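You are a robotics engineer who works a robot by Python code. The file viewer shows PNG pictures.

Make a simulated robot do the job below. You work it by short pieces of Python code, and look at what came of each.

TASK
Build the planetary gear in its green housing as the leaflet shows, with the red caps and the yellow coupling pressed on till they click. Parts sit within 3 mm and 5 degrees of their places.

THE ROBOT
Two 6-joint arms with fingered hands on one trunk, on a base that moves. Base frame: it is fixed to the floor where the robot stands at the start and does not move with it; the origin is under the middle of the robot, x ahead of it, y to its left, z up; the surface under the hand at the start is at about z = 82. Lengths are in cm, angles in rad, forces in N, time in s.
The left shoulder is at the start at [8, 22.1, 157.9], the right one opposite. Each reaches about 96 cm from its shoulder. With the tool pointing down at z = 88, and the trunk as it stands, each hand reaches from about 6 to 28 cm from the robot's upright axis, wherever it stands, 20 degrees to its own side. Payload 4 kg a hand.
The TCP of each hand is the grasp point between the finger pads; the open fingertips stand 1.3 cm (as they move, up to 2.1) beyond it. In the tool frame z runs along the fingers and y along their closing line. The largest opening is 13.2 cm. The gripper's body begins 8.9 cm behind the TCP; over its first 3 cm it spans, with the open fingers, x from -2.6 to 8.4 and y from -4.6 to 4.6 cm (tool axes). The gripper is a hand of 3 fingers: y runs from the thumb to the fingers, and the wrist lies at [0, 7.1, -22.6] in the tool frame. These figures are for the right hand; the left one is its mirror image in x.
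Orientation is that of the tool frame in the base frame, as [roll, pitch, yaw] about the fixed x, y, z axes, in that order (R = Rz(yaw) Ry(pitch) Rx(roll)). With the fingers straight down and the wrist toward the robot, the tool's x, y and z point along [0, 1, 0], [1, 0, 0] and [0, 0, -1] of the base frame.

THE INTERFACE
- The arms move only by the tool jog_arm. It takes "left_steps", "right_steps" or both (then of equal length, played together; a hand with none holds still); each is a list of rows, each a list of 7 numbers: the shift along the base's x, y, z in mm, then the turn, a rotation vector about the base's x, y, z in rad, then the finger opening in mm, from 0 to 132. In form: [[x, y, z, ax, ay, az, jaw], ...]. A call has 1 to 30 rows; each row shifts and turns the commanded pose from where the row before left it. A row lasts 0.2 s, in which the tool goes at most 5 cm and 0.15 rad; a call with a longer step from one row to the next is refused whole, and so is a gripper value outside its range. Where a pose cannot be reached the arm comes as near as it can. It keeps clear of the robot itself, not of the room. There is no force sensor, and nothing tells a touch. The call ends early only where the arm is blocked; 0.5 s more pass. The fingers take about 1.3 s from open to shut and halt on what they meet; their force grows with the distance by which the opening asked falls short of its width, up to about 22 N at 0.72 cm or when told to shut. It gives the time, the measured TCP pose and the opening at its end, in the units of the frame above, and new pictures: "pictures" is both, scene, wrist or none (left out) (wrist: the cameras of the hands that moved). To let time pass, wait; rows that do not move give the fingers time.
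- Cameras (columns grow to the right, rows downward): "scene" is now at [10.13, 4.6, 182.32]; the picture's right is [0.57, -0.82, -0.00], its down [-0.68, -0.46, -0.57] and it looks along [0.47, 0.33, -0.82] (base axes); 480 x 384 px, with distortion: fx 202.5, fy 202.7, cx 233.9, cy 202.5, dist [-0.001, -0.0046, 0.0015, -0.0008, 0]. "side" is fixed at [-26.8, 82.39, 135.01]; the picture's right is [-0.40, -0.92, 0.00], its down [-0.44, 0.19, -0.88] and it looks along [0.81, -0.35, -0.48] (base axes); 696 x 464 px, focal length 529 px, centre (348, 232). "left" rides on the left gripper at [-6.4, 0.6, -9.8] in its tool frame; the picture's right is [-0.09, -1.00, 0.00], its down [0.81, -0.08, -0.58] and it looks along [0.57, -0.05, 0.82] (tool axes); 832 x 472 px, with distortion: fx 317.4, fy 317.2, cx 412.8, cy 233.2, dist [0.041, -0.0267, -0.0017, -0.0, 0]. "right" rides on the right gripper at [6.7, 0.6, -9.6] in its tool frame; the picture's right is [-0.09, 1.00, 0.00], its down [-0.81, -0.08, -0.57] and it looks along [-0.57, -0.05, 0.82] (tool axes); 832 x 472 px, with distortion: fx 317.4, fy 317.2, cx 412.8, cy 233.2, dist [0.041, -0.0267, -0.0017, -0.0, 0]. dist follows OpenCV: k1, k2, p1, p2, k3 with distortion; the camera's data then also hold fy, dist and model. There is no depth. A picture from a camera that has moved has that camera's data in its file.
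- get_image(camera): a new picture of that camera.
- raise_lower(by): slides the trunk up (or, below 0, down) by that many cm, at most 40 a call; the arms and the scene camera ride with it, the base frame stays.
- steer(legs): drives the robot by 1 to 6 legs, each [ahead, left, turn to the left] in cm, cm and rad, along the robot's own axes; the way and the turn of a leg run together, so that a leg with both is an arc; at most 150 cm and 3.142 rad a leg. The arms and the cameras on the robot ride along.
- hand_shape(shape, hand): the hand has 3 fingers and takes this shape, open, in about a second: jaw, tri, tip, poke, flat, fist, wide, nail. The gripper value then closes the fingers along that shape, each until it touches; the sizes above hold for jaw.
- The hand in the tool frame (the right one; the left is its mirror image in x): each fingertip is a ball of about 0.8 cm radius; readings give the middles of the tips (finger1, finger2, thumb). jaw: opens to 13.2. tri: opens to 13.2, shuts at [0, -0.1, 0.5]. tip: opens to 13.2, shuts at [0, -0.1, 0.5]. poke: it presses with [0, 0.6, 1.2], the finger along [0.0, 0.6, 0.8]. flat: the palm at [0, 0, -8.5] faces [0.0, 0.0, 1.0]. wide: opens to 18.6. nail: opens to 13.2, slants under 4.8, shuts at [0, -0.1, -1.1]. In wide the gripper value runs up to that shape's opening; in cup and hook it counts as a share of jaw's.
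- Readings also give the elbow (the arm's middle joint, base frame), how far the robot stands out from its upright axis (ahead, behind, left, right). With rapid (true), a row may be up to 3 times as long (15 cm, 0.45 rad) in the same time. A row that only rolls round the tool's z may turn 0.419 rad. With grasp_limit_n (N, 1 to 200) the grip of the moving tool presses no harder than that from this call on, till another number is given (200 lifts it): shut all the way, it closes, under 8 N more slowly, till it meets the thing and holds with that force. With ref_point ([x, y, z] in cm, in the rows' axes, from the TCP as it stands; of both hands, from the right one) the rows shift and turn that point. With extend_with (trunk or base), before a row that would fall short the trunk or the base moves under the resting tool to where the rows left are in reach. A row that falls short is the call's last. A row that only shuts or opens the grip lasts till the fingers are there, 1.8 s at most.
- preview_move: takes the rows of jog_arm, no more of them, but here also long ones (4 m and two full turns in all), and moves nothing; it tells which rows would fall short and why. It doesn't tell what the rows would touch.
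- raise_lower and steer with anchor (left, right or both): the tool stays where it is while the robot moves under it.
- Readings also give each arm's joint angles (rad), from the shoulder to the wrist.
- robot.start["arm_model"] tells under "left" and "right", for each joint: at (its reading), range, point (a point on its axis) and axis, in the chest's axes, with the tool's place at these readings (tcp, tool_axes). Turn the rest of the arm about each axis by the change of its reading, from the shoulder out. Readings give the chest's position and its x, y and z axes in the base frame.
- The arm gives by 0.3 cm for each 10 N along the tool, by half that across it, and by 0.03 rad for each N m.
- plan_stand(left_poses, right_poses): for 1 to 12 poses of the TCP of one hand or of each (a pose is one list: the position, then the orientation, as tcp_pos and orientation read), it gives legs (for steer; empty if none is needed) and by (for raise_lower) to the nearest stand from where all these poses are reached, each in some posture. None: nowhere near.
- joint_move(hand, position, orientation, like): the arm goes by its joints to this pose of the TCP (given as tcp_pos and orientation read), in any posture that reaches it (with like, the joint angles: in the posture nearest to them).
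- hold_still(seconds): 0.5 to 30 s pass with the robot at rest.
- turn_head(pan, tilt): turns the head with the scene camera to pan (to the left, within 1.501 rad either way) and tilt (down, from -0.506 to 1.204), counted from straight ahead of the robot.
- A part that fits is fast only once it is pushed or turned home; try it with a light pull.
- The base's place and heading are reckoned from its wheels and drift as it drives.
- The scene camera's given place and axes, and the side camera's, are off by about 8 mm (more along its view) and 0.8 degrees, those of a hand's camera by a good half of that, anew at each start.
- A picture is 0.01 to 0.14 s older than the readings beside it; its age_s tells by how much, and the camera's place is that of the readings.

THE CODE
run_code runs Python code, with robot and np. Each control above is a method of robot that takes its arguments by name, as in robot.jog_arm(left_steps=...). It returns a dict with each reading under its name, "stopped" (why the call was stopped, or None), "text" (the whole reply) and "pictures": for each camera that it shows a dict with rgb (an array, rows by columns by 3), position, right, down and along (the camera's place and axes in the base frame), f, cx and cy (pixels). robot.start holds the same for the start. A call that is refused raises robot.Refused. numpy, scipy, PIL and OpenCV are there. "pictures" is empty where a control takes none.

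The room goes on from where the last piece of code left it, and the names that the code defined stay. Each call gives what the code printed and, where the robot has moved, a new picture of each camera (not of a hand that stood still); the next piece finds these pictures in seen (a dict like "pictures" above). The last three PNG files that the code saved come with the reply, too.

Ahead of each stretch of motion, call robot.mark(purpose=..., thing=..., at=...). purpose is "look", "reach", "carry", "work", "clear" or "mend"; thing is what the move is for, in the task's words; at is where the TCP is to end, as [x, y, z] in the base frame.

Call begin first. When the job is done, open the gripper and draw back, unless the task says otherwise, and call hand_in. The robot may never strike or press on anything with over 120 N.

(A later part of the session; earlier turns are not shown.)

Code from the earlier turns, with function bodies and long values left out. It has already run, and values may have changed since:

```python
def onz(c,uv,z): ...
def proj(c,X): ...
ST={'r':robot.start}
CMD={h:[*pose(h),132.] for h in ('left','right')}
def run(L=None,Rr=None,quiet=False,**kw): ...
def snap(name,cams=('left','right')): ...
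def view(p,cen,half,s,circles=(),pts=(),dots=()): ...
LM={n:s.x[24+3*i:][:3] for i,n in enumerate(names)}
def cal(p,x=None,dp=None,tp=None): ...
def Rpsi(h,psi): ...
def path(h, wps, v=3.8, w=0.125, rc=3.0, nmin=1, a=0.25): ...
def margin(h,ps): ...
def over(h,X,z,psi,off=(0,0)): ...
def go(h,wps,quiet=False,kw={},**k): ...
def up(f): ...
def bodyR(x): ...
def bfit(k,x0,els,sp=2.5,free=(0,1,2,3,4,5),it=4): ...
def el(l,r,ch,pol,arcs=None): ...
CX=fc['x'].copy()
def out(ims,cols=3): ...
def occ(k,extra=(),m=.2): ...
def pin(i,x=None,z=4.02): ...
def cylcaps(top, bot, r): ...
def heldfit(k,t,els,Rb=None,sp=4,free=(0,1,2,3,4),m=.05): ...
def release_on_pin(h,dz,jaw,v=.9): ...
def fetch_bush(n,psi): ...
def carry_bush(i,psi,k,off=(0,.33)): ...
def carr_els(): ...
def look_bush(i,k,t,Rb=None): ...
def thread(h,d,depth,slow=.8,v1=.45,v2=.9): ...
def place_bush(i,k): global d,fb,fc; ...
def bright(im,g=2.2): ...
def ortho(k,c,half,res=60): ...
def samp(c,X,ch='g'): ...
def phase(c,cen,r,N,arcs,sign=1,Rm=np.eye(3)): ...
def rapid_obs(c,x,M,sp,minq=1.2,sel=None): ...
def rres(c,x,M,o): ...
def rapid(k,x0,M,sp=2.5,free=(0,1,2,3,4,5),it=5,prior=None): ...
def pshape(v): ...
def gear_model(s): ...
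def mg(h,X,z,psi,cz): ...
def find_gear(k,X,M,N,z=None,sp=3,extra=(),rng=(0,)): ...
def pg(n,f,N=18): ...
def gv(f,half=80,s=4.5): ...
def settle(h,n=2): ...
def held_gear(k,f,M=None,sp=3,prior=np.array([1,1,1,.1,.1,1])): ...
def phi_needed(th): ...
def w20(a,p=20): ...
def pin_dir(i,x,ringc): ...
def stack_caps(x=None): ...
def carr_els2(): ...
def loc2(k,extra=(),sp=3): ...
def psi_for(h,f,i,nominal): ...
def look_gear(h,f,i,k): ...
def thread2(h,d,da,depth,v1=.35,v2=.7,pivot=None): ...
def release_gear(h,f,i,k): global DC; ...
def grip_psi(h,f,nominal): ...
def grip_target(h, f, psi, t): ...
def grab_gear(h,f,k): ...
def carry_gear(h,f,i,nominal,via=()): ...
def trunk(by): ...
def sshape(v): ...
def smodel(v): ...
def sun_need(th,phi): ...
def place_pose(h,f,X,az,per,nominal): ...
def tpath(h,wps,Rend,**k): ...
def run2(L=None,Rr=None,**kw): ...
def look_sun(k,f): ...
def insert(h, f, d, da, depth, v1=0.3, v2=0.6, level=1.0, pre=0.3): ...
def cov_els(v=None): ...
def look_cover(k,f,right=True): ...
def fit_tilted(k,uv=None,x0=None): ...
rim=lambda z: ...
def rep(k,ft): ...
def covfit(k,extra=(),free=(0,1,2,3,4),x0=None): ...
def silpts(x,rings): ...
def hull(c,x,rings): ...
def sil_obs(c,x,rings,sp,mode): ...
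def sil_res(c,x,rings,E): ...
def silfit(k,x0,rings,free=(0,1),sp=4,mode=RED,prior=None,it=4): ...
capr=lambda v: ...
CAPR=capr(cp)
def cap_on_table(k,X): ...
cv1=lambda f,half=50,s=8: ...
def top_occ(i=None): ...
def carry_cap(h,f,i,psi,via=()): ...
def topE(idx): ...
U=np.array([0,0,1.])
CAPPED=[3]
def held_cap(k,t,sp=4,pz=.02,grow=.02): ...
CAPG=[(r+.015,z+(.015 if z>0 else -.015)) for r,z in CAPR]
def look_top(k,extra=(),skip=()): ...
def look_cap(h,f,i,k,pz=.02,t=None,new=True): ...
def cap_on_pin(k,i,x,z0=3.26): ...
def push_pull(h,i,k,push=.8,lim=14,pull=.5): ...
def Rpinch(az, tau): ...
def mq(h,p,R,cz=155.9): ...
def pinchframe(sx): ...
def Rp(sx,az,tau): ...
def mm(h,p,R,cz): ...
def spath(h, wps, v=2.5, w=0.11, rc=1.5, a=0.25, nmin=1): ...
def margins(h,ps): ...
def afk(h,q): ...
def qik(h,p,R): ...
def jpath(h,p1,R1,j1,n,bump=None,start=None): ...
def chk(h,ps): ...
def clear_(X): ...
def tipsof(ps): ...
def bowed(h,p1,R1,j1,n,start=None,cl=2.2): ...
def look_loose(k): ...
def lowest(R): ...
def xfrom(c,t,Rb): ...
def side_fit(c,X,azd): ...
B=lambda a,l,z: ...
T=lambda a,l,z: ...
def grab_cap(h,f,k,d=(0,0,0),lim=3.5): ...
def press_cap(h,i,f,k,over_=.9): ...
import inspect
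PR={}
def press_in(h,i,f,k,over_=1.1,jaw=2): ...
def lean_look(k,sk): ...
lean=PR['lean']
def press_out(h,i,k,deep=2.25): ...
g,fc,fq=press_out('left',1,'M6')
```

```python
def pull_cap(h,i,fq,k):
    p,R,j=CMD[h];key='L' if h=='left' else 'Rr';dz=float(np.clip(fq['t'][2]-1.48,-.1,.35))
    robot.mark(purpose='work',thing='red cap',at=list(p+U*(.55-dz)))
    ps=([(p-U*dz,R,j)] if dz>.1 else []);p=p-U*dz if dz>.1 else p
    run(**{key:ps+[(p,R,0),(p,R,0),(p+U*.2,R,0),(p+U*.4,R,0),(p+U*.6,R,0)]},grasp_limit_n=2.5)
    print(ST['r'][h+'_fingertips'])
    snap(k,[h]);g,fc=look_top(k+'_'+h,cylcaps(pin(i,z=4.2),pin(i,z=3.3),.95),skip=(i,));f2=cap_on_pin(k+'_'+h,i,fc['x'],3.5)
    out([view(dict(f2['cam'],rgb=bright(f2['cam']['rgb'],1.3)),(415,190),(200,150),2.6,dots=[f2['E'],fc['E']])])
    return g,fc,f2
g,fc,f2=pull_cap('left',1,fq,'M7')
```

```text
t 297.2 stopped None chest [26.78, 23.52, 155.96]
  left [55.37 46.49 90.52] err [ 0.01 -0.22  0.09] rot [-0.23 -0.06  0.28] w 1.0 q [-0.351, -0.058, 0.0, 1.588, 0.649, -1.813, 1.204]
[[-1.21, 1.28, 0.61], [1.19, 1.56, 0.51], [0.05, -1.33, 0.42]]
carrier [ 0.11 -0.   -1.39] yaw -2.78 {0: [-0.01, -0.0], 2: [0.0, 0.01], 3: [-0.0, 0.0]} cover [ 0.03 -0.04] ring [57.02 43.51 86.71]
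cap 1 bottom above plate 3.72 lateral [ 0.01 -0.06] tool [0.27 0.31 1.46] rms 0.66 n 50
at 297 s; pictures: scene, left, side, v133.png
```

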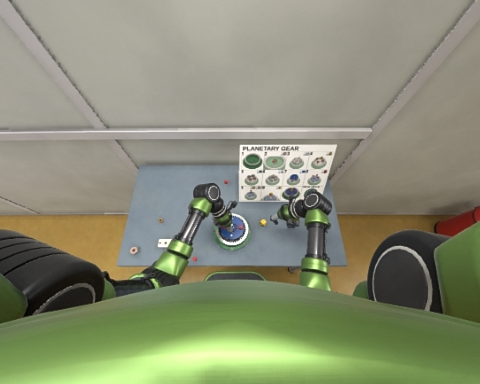

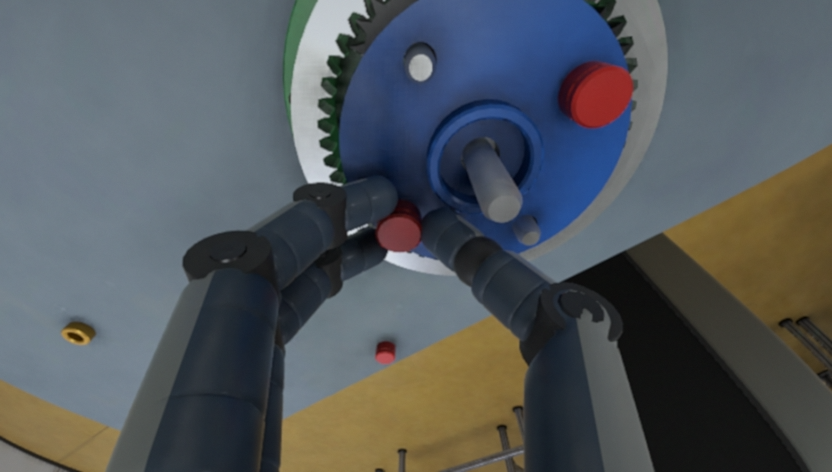

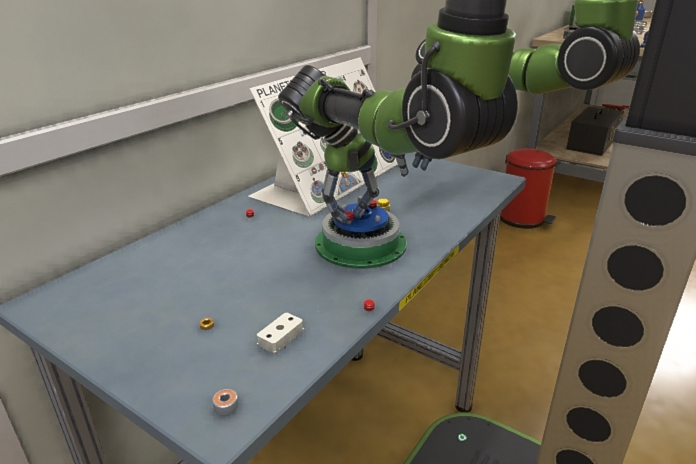

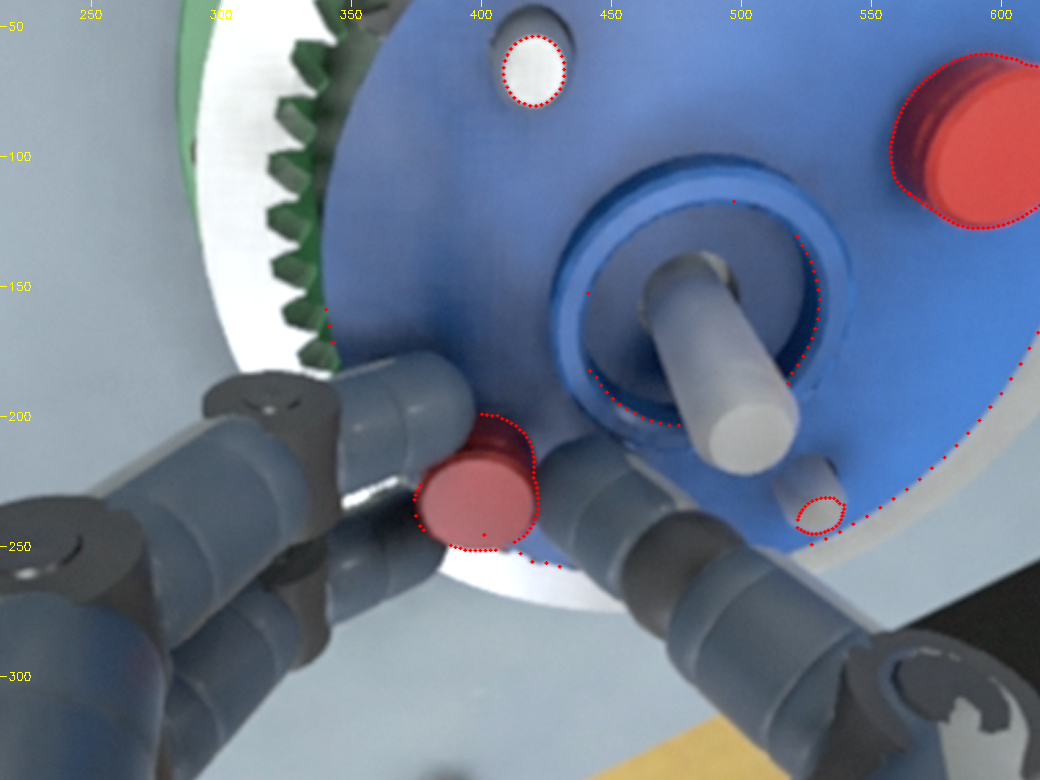

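```python
snap('M7',['right','side'])
ims=[]
for k in ['M4a_right','M7_right']:
    c=cal(k);print(proj(c,LM['ring']+[0,0,2]))
    ims.append(view(dict(c,rgb=bright(c['rgb'],1.4)),LM['ring']+[0,0,2],(130,100),5))
out(ims,1)
```

```text
[ 12.76 284.74]
[ 15.52 286.76]
at 297 s; pictures: v134.png
```

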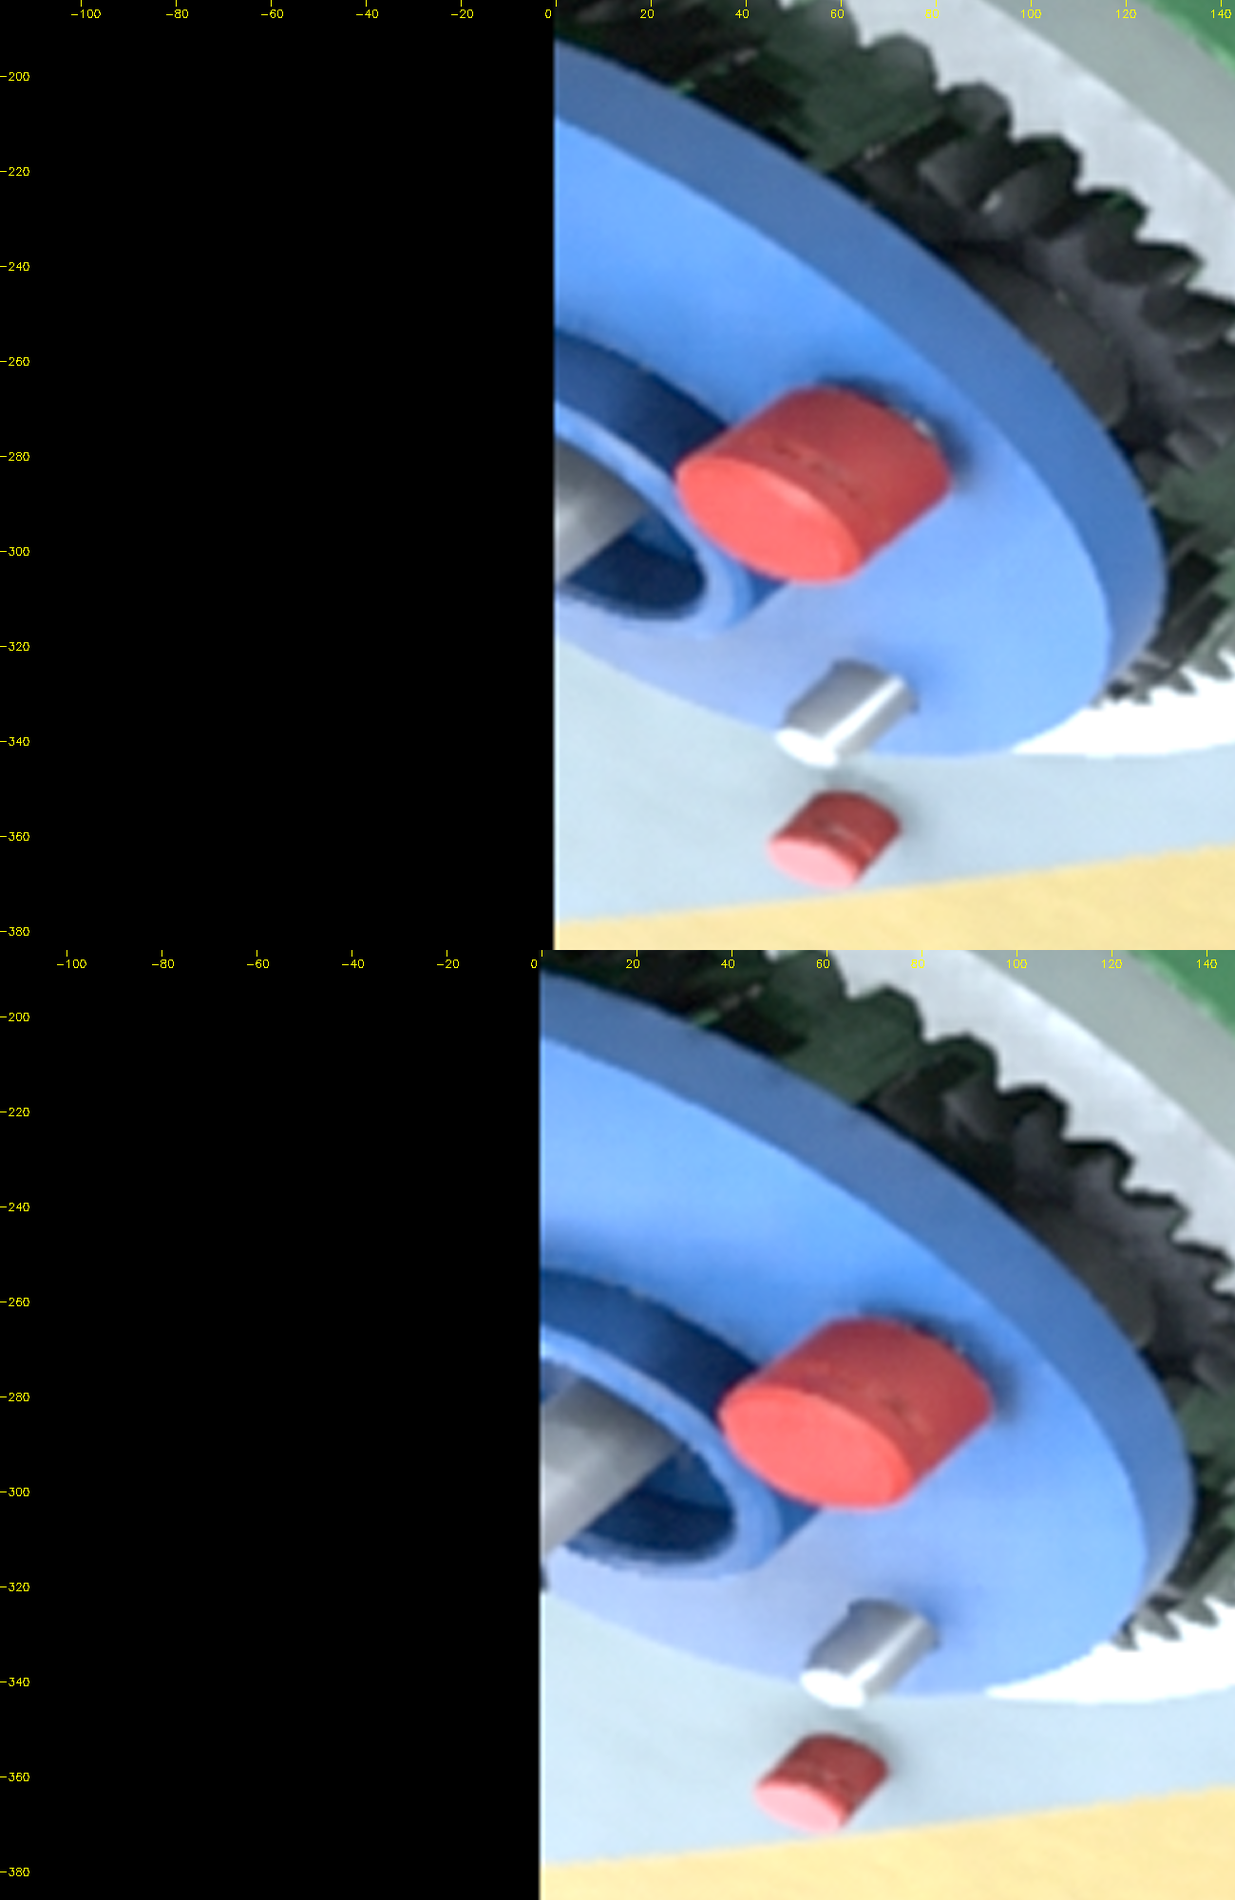

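```python
print(CAPR,CAPG)
ims=[]
for k in ['K_left','K1_left']:
    c=occ(k,m=.02)
    X0=onz(c,np.array([407,214.]) if k=='K_left' else np.array([406,251.]),LM['ring'][2]+.1)
    best=None
    for t0 in [(0,0),(.3,0),(-.3,0),(0,.3),(0,-.3)]:
        try: f_=silfit(c,np.r_[X0,t0,0],CAPG,free=(0,1,2,3,4),sp=6)
        except Exception as e: continue
        f_=silfit(c,f_['x'],CAPG,free=(0,1,2,3,4),sp=2)
        print(k,f_['c'],np.degrees(f_['tilt']),f_['rms'],len(f_['E']))
        if best is None or f_['rms']<best['rms']: best=f_
    x=best['x'];Rb=bodyR(x);a=np.linspace(0,2*np.pi,40,endpoint=False)
    cir=lambda r,z:proj(c,x[:3]+(Rb@np.c_[r*np.cos(a),r*np.sin(a),0*a+z].T).T)
    ims.append(view(dict(c,rgb=bright(c['rgb'],1.5)),x[:3]+Rb@[0,0,.6],(32,32),12))
    ims.append(view(dict(c,rgb=bright(c['rgb'],1.5)),x[:3]+Rb@[0,0,.6],(32,32),12,dots=[cir(.82,1.19),cir(.5,1.07),cir(.5,.39)]))
out(ims,2)
```

```text
[(np.float64(0.8809770275262389), 0), (np.float64(0.8809770275262389), np.float64(1.1143692112598576)), (np.float64(0.8009770275262389), np.float64(1.1943692112598576))] [(np.float64(0.8959770275262389), -0.015), (np.float64(0.8959770275262389), np.float64(1.1293692112598575)), (np.float64(0.8159770275262389), np.float64(1.2093692112598575))]
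K_left [55.65 49.71 86.98] [-1.64 -0.96] 0.3565759885811224 62
K_left [55.65 49.71 86.98] [-1.64 -0.96] 0.3565184839238282 62
K_left [55.65 49.71 86.98] [-1.61 -0.95] 0.3566122496842047 62
K_left [55.65 49.71 86.98] [-1.58 -0.93] 0.3558999294223327 62
K_left [55.65 49.71 86.98] [-1.59 -0.94] 0.35605802543624465 62
K1_left [55.64 49.79 86.78] [ 0.59 -0.05] 0.35912854927570603 67
K1_left [55.64 49.79 86.78] [ 0.59 -0.05] 0.3591285960174935 67
K1_left [55.64 49.79 86.79] [ 0.24 -0.5 ] 0.39439038863229714 67
K1_left [55.64 49.79 86.78] [ 0.59 -0.05] 0.35912869476552034 67
K1_left [55.64 49.79 86.78] [ 0.59 -0.05] 0.3591285890133111 67
at 297 s; pictures: v135.png
```

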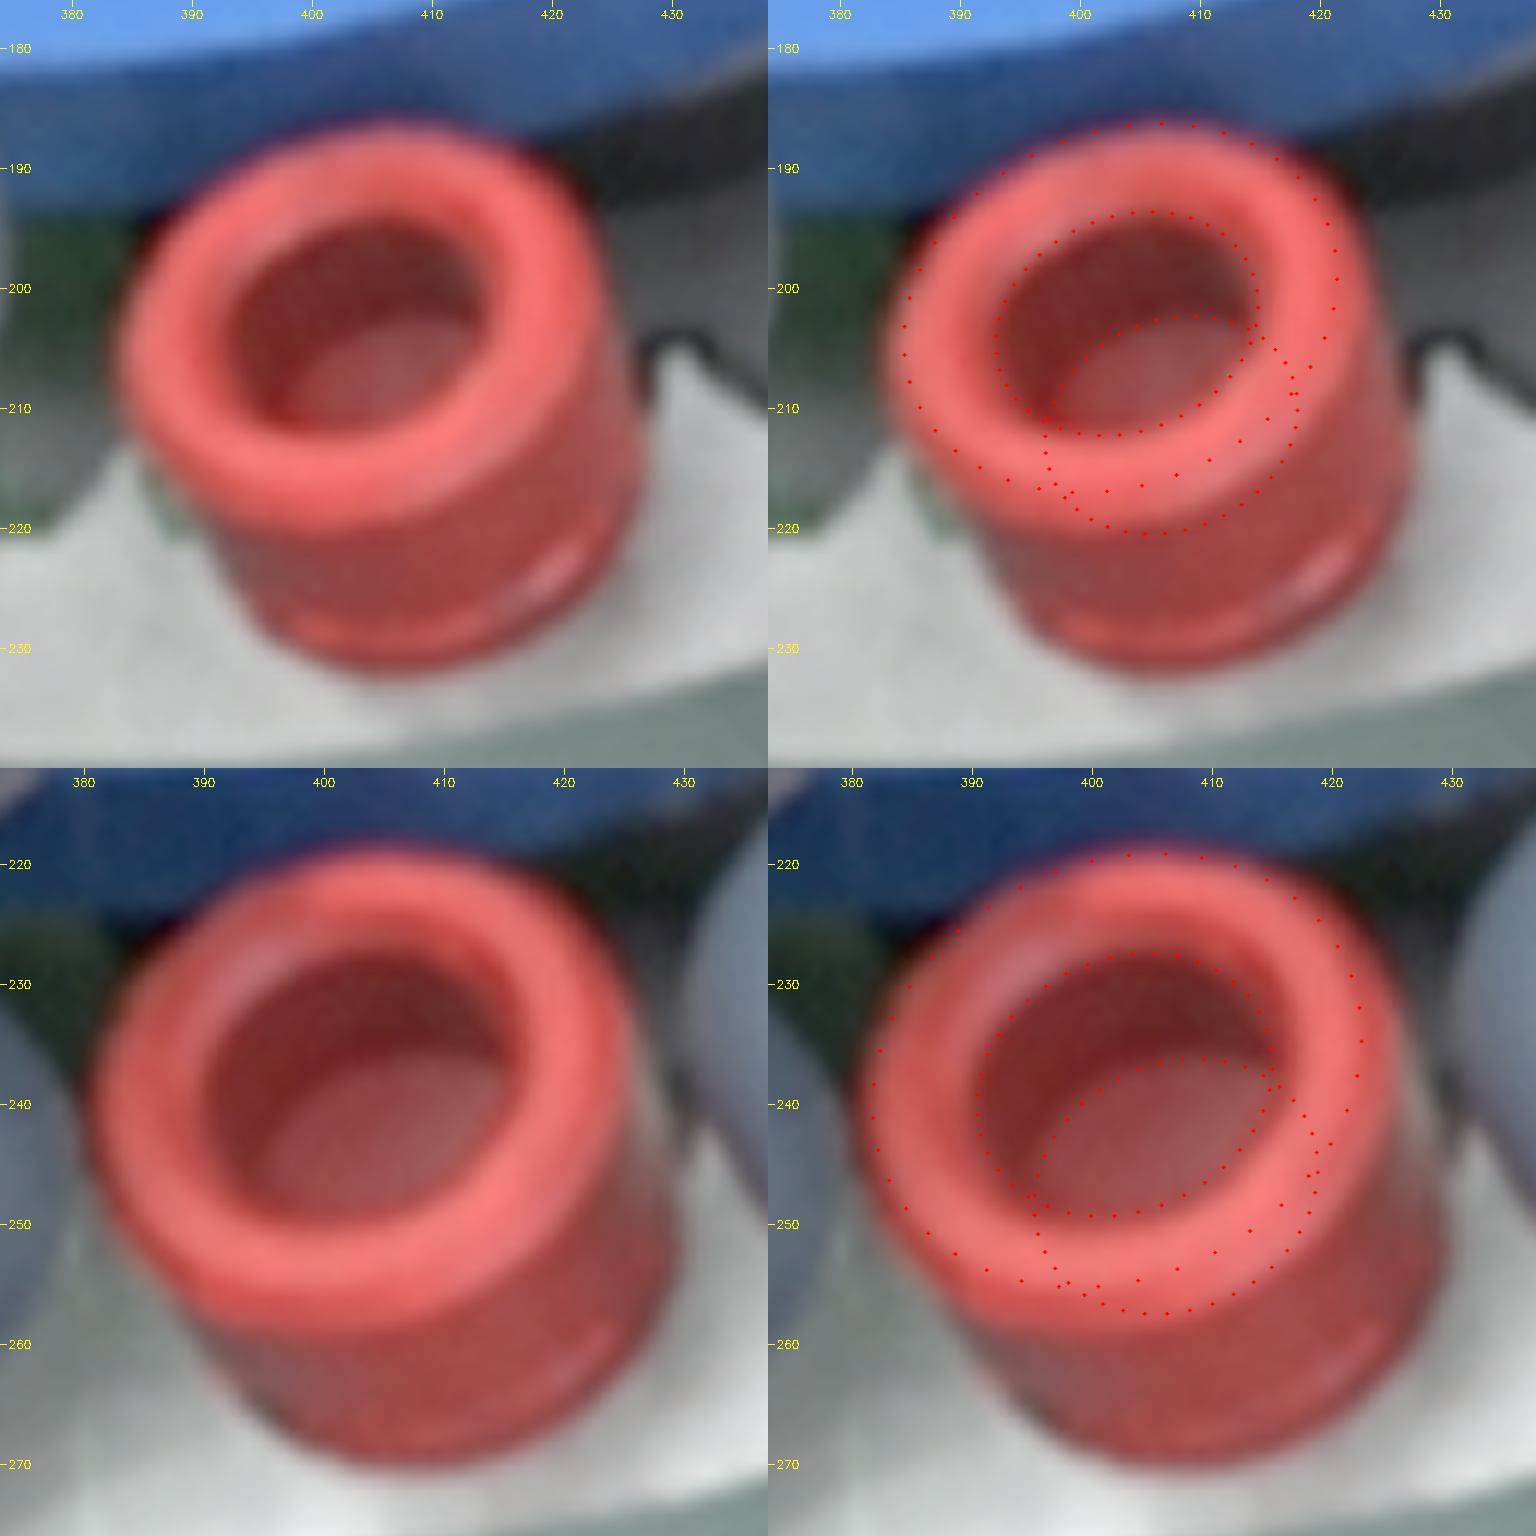

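```python
cp=list(CAPPED)
for k,i,C in [('H3_right',3,[]),('H5_right',3,[]),('H6_right',3,[]),('I3_left',1,[3]),('L3_left',1,[3]),('L4_left',1,[3]),('M2_left',1,[3]),('M6_left',1,[3])]:
    CAPPED[:]=C;print('==',k)
    g_,fc_=look_top(k,cylcaps(pin(i,z=4.4),pin(i,z=3.3),.95),skip=(i,));f_=cap_on_pin(k,i,fc_['x'],3.26)
    c=f_['cam'];f3=silfit(c,f_['x'],CAPG,free=(0,1,2,3,4),sp=2,prior=np.array([.03,.03,1,1,1,1]));print('    free tilt: z %.2f'%(f3['c'][2]-fc_['x'][2]),(f3['c']-pin(i,fc_['x']))[:2],np.degrees(f3['tilt']),'rms %.2f'%f3['rms'])
CAPPED[:]=cp
```

```text
== H3_right
carrier [ 0.03 -0.02 -1.39] yaw -2.89 {} cover [ 0. -0.] ring [57.11 43.48 86.76]
cap 3 bottom above plate 3.03 lateral [0.17 0.01] tool [-0.23  0.21  1.7 ] rms 0.62 n 53
    free tilt: z 3.02 [0.19 0.04] [ 5.11 -1.82] rms 0.50
== H5_right
carrier [ 0.02  0.04 -1.39] yaw 0.53 {2: [-0.01, -0.01]} cover [0.07 0.07] ring [57.16 43.48 86.72]
cap 3 bottom above plate 3.13 lateral [-0. -0.] tool [-0.08  0.24  1.55] rms 0.27 n 73
    free tilt: z 3.10 [-0.01 -0.  ] [2.12 0.12] rms 0.29
== H6_right
carrier [ 0.01  0.04 -1.39] yaw 0.63 {2: [-0.01, -0.01]} cover [0.06 0.06] ring [57.12 43.46 86.72]
cap 3 bottom above plate 3.14 lateral [ 0.02 -0.  ] tool [-0.03  0.31  1.95] rms 0.42 n 52
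    free tilt: z 3.05 [0. 0.] [6.38 0.64] rms 0.40
== I3_left
carrier [ 0.02  0.09 -1.39] yaw 0.83 {2: [-0.0, -0.01], 3: [-0.01, 0.02]} cover [0.05 0.01] ring [57.14 43.54 86.74]
cap 1 bottom above plate 3.33 lateral [-0.    0.03] tool [0.2  0.22 1.52] rms 0.56 n 53
    free tilt: z 3.27 [-0.    0.01] [-2.59 -5.39] rms 0.46
== L3_left
carrier [ 0.06  0.07 -1.39] yaw -2.53 {0: [-0.01, 0.0], 2: [0.01, 0.01], 3: [-0.01, 0.01]} cover [-0.   -0.05] ring [57.08 43.53 86.78]
cap 1 bottom above plate 3.31 lateral [ 0. -0.] tool [0.2  0.29 1.45] rms 0.32 n 60
    free tilt: z 3.27 [ 0.02 -0.01] [-1.48 -5.72] rms 0.26
== L4_left
carrier [ 0.1   0.05 -1.39] yaw -2.73 {0: [0.0, 0.0], 2: [-0.01, 0.0], 3: [0.01, 0.01]} cover [ 0.01 -0.06] ring [57.18 43.57 86.77]
cap 1 bottom above plate 3.28 lateral [-0.01  0.02] tool [0.13 0.4  1.52] rms 0.32 n 59
    free tilt: z 3.23 [0.01 0.02] [-1.3  -6.44] rms 0.24
== M2_left
carrier [ 0.12 -0.01 -1.39] yaw -2.19 {0: [-0.01, 0.0], 2: [0.01, 0.01], 3: [-0.0, 0.01]} cover [ 0.   -0.06] ring [57.14 43.58 86.82]
cap 1 bottom above plate 3.32 lateral [ 0.01 -0.  ] tool [0.19 0.28 1.41] rms 0.44 n 61
    free tilt: z 3.31 [0.06 0.  ] [-0.28 -6.79] rms 0.22
== M6_left
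carrier [ 0.12  0.01 -1.39] yaw -2.86 {0: [-0.0, 0.0], 2: [-0.0, 0.0], 3: [0.0, 0.0]} cover [ 0.03 -0.04] ring [57.13 43.46 86.72]
cap 1 bottom above plate 3.27 lateral [-0.04 -0.02] tool [0.21 0.35 1.66] rms 0.36 n 61
    free tilt: z 3.21 [-0.02 -0.02] [-1.23 -6.46] rms 0.25
at 297 s; pictures: none, as the robot has not moved
```

```python
for k in ['L3_left','L4_left','M1_left','M2_left','M6_left','M7_left','L2_left']:
    print('==',k)
    g_,fc_=look_top(k,cylcaps(pin(1,z=4.4),pin(1,z=3.3),.95),skip=(1,3));f_=cap_on_pin(k,3,fc_['x'],3.2)
    c=f_['cam'];f3=silfit(c,f_['x'],CAPG,free=(0,1,2,3,4),sp=2,prior=np.array([.03,.03,1,1,1,1]));print('    free tilt: z %.2f'%(f3['c'][2]-fc_['x'][2]),(f3['c']-pin(3,fc_['x']))[:2],np.degrees(f3['tilt']),'rms %.2f'%f3['rms'])
    v=f_['c']-c['position'];print('    view',v/np.linalg.norm(v))
```

```text
== L3_left
carrier [ 0.06  0.07 -1.39] yaw -2.53 {0: [-0.01, 0.0], 2: [0.01, 0.01]} cover [-0.   -0.05] ring [57.08 43.53 86.78]
cap 3 bottom above plate 3.20 lateral [-0.02 -0.03] tool [-5.15 -5.66  1.57] rms 0.15 n 117
    free tilt: z 3.18 [-0.03 -0.03] [ 0.61 -0.17] rms 0.16
    view [-0.24 -0.44 -0.87]
== L4_left
carrier [ 0.1   0.05 -1.39] yaw -2.75 {0: [0.0, 0.01], 2: [-0.0, 0.0]} cover [ 0.01 -0.06] ring [57.18 43.57 86.77]
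cap 3 bottom above plate 3.21 lateral [-0.01 -0.02] tool [-5.23 -5.58  1.62] rms 0.12 n 117
    free tilt: z 3.20 [-0.01 -0.02] [-0.25  0.26] rms 0.13
    view [-0.23 -0.44 -0.87]
== M1_left
carrier [ 0.1   0.01 -1.39] yaw -2.15 {0: [-0.0, 0.01], 2: [-0.0, 0.01]} cover [ 0.02 -0.06] ring [57.13 43.56 86.81]
cap 3 bottom above plate 3.19 lateral [-0.01 -0.03] tool [-5.2  -5.54  3.56] rms 0.15 n 99
    free tilt: z 3.22 [-0.02 -0.03] [-1.85  0.9 ] rms 0.16
    view [-0.2  -0.38 -0.9 ]
== M2_left
carrier [ 0.12 -0.01 -1.39] yaw -2.19 {0: [-0.01, 0.0], 2: [0.01, 0.01]} cover [ 0.   -0.06] ring [57.14 43.58 86.82]
cap 3 bottom above plate 3.20 lateral [-0.02 -0.02] tool [-5.2  -5.64  1.55] rms 0.19 n 118
    free tilt: z 3.19 [-0.03 -0.03] [-0.2   0.37] rms 0.16
    view [-0.23 -0.44 -0.87]
== M6_left
carrier [ 0.11  0.01 -1.39] yaw -2.88 {0: [-0.0, 0.0], 2: [-0.0, 0.0]} cover [ 0.03 -0.04] ring [57.13 43.46 86.72]
cap 3 bottom above plate 3.21 lateral [-0.01 -0.02] tool [-5.17 -5.59  1.76] rms 0.14 n 115
    free tilt: z 3.21 [-0.01 -0.02] [-0.61  0.55] rms 0.14
    view [-0.23 -0.43 -0.87]
== M7_left
carrier [ 0.11 -0.   -1.39] yaw -2.78 {0: [-0.01, 0.0], 2: [0.0, 0.01]} cover [ 0.03 -0.04] ring [57.02 43.51 86.71]
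cap 3 bottom above plate 3.21 lateral [-0.02 -0.02] tool [-5.05 -5.61  2.01] rms 0.15 n 111
    free tilt: z 3.20 [-0.02 -0.03] [-0.41  0.42] rms 0.16
    view [-0.23 -0.42 -0.87]
== L2_left
carrier [ 0.03  0.1  -1.39] yaw -2.70 {0: [-0.01, 0.0], 2: [0.0, 0.01]} cover [ 0.02 -0.05] ring [57.12 43.59 86.76]
cap 3 bottom above plate 3.20 lateral [-0.02 -0.03] tool [-5.2  -5.91  3.14] rms 0.15 n 103
    free tilt: z 3.18 [-0.02 -0.04] [-0.28  0.01] rms 0.12
    view [-0.21 -0.41 -0.89]
at 297 s; pictures: none, as the robot has not moved
```

```python
cl=occ('M7_left',m=.1);cr=cal('M7_right');cr['caps']=[]
g_,fc_=look_top('M7_left',cylcaps(pin(1,z=4.4),pin(1,z=3.3),.95),skip=(1,3))
def ray_mid(A,a,B,b):
    a=a/np.linalg.norm(a);b=b/np.linalg.norm(b);t=np.linalg.lstsq(np.c_[a,-b],B-A,rcond=None)[0];P,Q=A+t[0]*a,B+t[1]*b;return (P+Q)/2,np.linalg.norm(P-Q)
fl=silfit(cl,np.r_[pin(3,fc_['x'],3.24),0,0,0],CAPG,free=(0,1),sp=4)
fr=silfit(cr,np.r_[pin(3,fc_['x'],3.24),0,0,0],CAPG,free=(0,1,2),sp=8,prior=np.array([.3,.3,.3,1,1,1]))
Pc,e=ray_mid(cl['position'],fl['c']+[0,0,.6]-cl['position'],cr['position'],fr['c']+[0,0,.6]-cr['position']);Pc=Pc-[0,0,.6];print('cap3',Pc,e,fr['rms'])
pl=bfit(cl,np.r_[pin(2,fc_['x']),0,0,0],[el([0,0,0],.35,'g',0)],sp=4,free=(0,1))
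X=onz(cr,np.array([59.5,341.]),pin(2,fc_['x'])[2])
pr=bfit(cr,np.r_[X,0,0,0],[el([0,0,0],.35,'g',0)],sp=2,free=(0,1))
Pp,e=ray_mid(cl['position'],pl['c']-cl['position'],cr['position'],pr['c']-cr['position']);print('pin2',Pp,e,'pin top - cap bottom',Pp[2]-Pc[2],'dist',np.linalg.norm((Pp-Pc)[:2]), 'model',pin(2,fc_['x']),pin(3,fc_['x']))
out([view(dict(cr,rgb=bright(cr['rgb'],1.0)),(70,305),(60,55),9,dots=[fr['E'],pr['E']])])
```

```text
carrier [ 0.11 -0.   -1.39] yaw -2.78 {0: [-0.01, 0.0], 2: [0.0, 0.01]} cover [ 0.03 -0.04] ring [57.02 43.51 86.71]
cap3 [59.06 40.05 88.67] 0.002927617916292622 0.46301485744870435
pin2 [53.62 41.61 89.37] 0.01917190408723952 pin top - cap bottom 0.6976876326317552 dist 5.655378095195512 model [53.61 41.6  89.34] [59.04 40.   89.34]
at 297 s; pictures: v136.png
```

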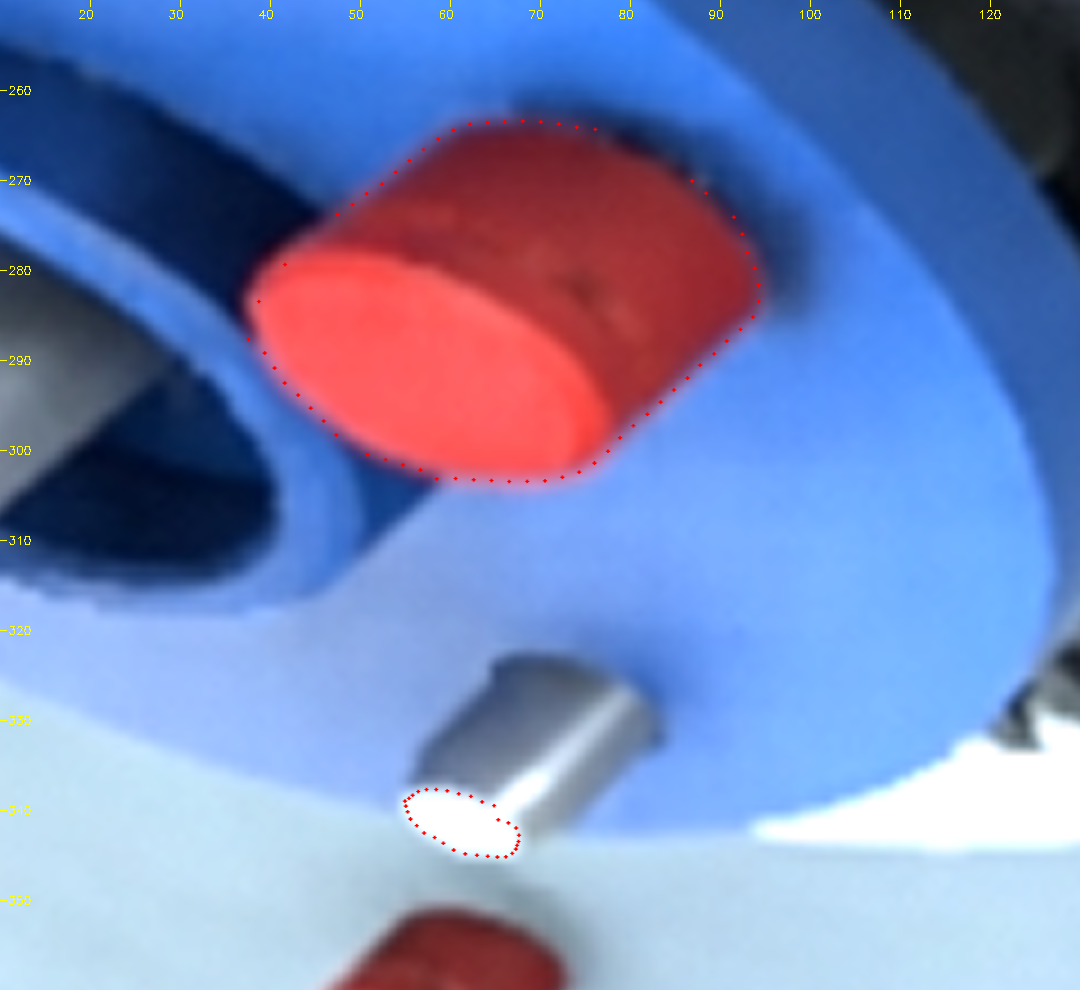

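```python
p,R,j=CMD['left']
robot.mark(purpose='mend',thing='red cap',at=list(p+U*.8))
run(L=[(p+U*z,R,j) for z in (.5,1.5,2.9,4.0,4.3,3.6,2.4,1.4,.8)],grasp_limit_n=3.5)
print(ST['r']['left_fingertips'])
f,g,fc,d=look_cap('left',dict(t=np.array([.2,.27,1.48])),1,'N1')
```

```text
t 299.4 stopped None chest [26.79, 23.52, 155.96]
  left [55.44 46.51 91.36] err [ 0.08 -0.2   0.13] rot [-0.23 -0.06  0.28] w 1.0 q [-0.349, -0.059, 0.0, 1.616, 0.653, -1.834, 1.218]
[[-1.21, 1.28, 0.61], [1.19, 1.56, 0.51], [0.05, -1.33, 0.42]]
held cap c [55.356, 47.009, 89.877] tool [0.248, 0.307, 1.479] tilt [0.1, -1.1] rms 0.57 n 55
carrier [ 0.1  -0.   -1.39] yaw -2.74 {0: [-0.0, 0.0], 2: [-0.0, 0.0], 3: [-0.0, 0.0]} cover [ 0.05 -0.04] ring [57.14 43.54 86.71]
pin top - cap bottom [-0.04  0.04 -0.54] tilt base [-0.31 -1.01]
at 299 s; pictures: scene, left, side, v137.png
```

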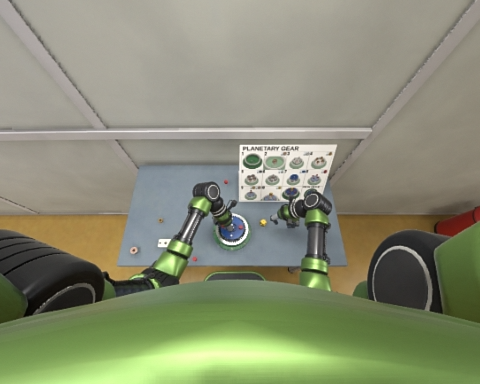

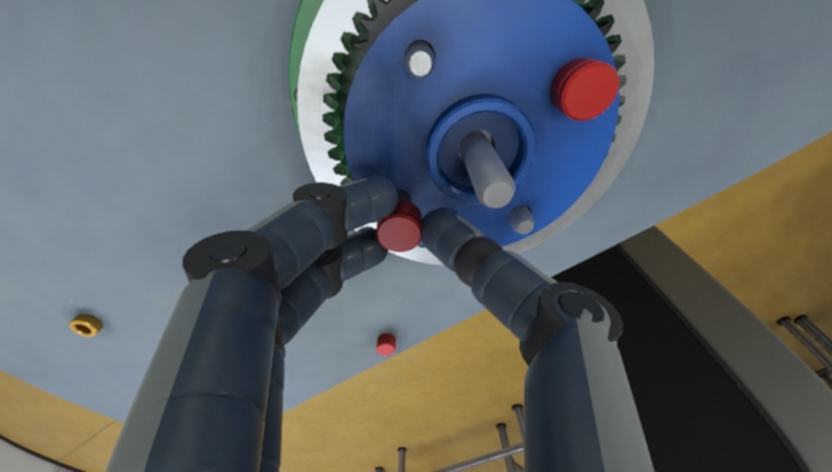

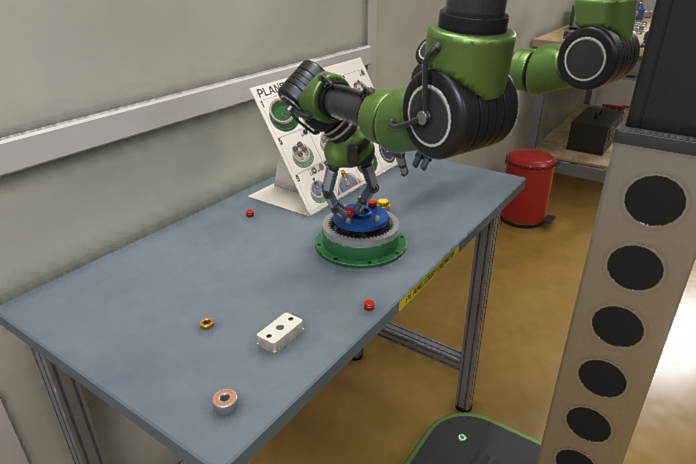

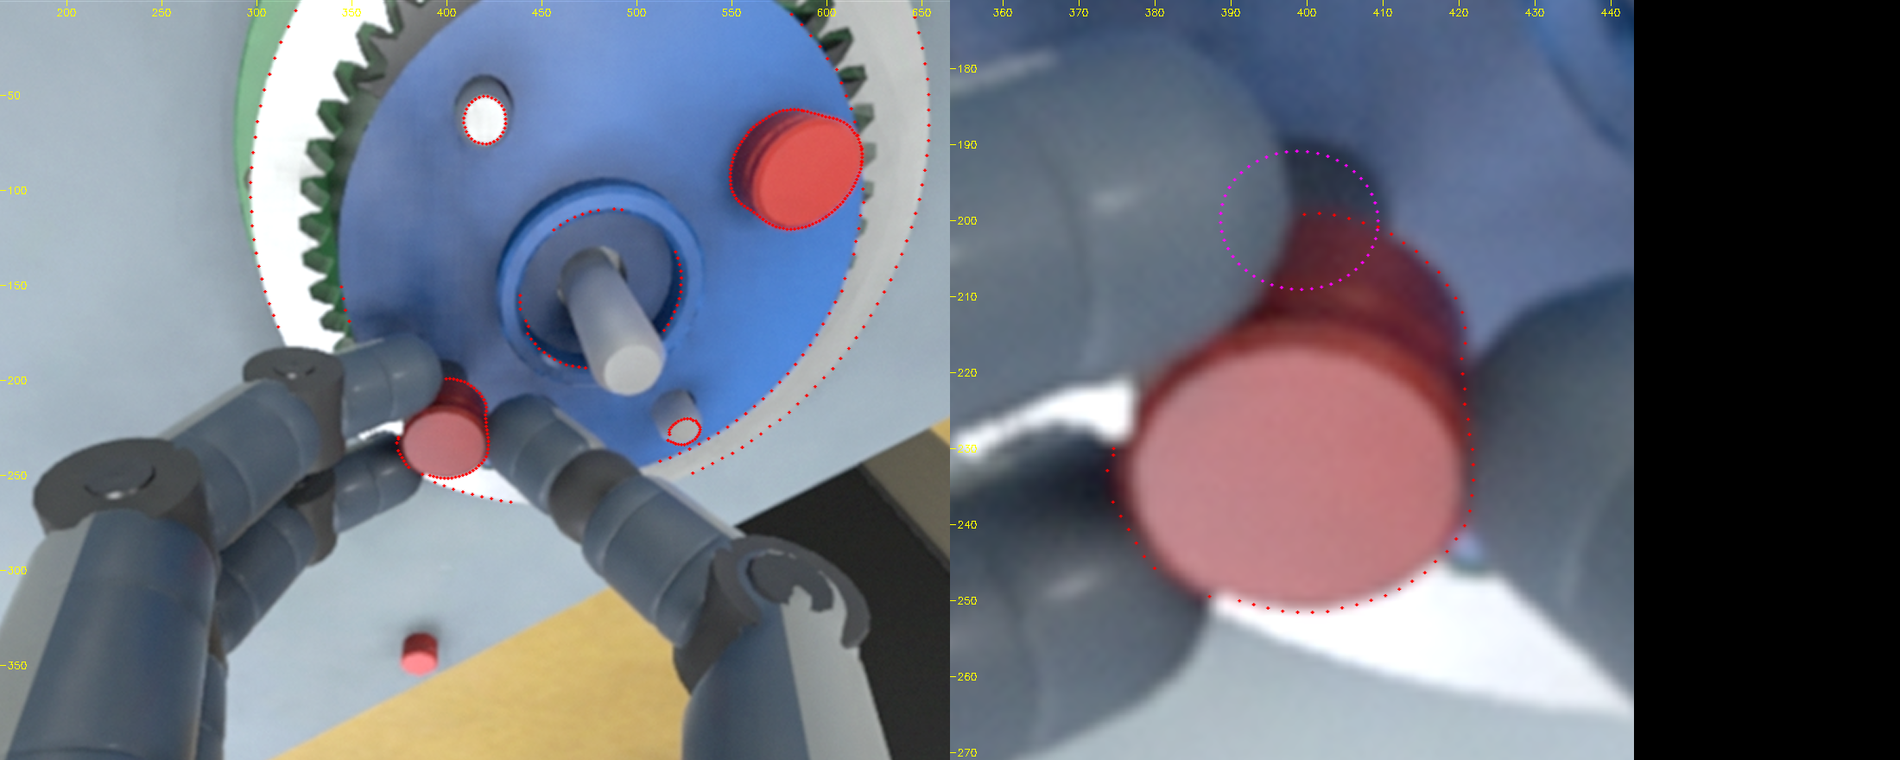

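```python
robot.mark(purpose='mend',thing='red cap',at=list(CMD['left'][0]+[0,0,d[2]-.76]))
d2=d.copy();d2[:2]=0
run(L=insert('left',f,d2,0,.80,v1=.3,level=0))
f,g,fc,d=look_cap('left',f,1,'N2',pz=.04)
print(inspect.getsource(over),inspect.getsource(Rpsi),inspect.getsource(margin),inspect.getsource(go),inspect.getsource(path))
```

```text
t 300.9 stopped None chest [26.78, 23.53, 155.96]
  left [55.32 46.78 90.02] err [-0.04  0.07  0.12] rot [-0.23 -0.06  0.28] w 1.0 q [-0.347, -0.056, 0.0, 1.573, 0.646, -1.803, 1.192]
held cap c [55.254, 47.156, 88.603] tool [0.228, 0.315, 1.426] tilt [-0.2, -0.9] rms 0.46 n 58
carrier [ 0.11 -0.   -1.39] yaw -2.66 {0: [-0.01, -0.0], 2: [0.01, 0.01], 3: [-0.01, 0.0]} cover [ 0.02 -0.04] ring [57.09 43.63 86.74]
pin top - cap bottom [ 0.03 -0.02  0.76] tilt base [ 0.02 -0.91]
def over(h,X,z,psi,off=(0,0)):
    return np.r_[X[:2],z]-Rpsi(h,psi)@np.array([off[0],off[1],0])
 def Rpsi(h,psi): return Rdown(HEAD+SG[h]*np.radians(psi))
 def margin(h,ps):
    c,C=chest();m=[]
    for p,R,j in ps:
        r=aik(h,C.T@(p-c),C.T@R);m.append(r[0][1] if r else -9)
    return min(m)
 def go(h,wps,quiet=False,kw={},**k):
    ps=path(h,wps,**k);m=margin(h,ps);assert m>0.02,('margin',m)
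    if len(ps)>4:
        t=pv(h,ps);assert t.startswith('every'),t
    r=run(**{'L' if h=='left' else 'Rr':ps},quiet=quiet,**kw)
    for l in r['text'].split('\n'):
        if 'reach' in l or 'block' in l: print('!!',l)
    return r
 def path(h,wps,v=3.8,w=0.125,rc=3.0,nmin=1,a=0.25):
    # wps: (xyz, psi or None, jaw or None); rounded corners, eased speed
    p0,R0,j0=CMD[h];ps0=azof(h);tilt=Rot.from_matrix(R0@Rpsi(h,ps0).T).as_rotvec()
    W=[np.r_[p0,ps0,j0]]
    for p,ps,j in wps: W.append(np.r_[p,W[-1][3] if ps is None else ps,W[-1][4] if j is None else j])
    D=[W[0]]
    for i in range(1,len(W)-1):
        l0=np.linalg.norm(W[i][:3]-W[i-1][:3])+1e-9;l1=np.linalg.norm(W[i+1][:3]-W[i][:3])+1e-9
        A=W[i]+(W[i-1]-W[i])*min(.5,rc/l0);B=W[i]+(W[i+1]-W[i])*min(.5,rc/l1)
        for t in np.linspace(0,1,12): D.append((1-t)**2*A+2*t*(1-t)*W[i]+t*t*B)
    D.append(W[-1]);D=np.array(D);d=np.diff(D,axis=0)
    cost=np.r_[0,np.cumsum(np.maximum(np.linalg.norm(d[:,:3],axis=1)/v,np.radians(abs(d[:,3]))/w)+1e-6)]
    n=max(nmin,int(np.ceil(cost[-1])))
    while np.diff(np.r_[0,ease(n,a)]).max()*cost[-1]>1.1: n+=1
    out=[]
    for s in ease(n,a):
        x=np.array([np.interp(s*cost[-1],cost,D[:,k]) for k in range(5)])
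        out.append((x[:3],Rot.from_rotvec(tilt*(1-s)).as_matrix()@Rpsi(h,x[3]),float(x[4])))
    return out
at 301 s; pictures: scene, left, side, v138.png
```

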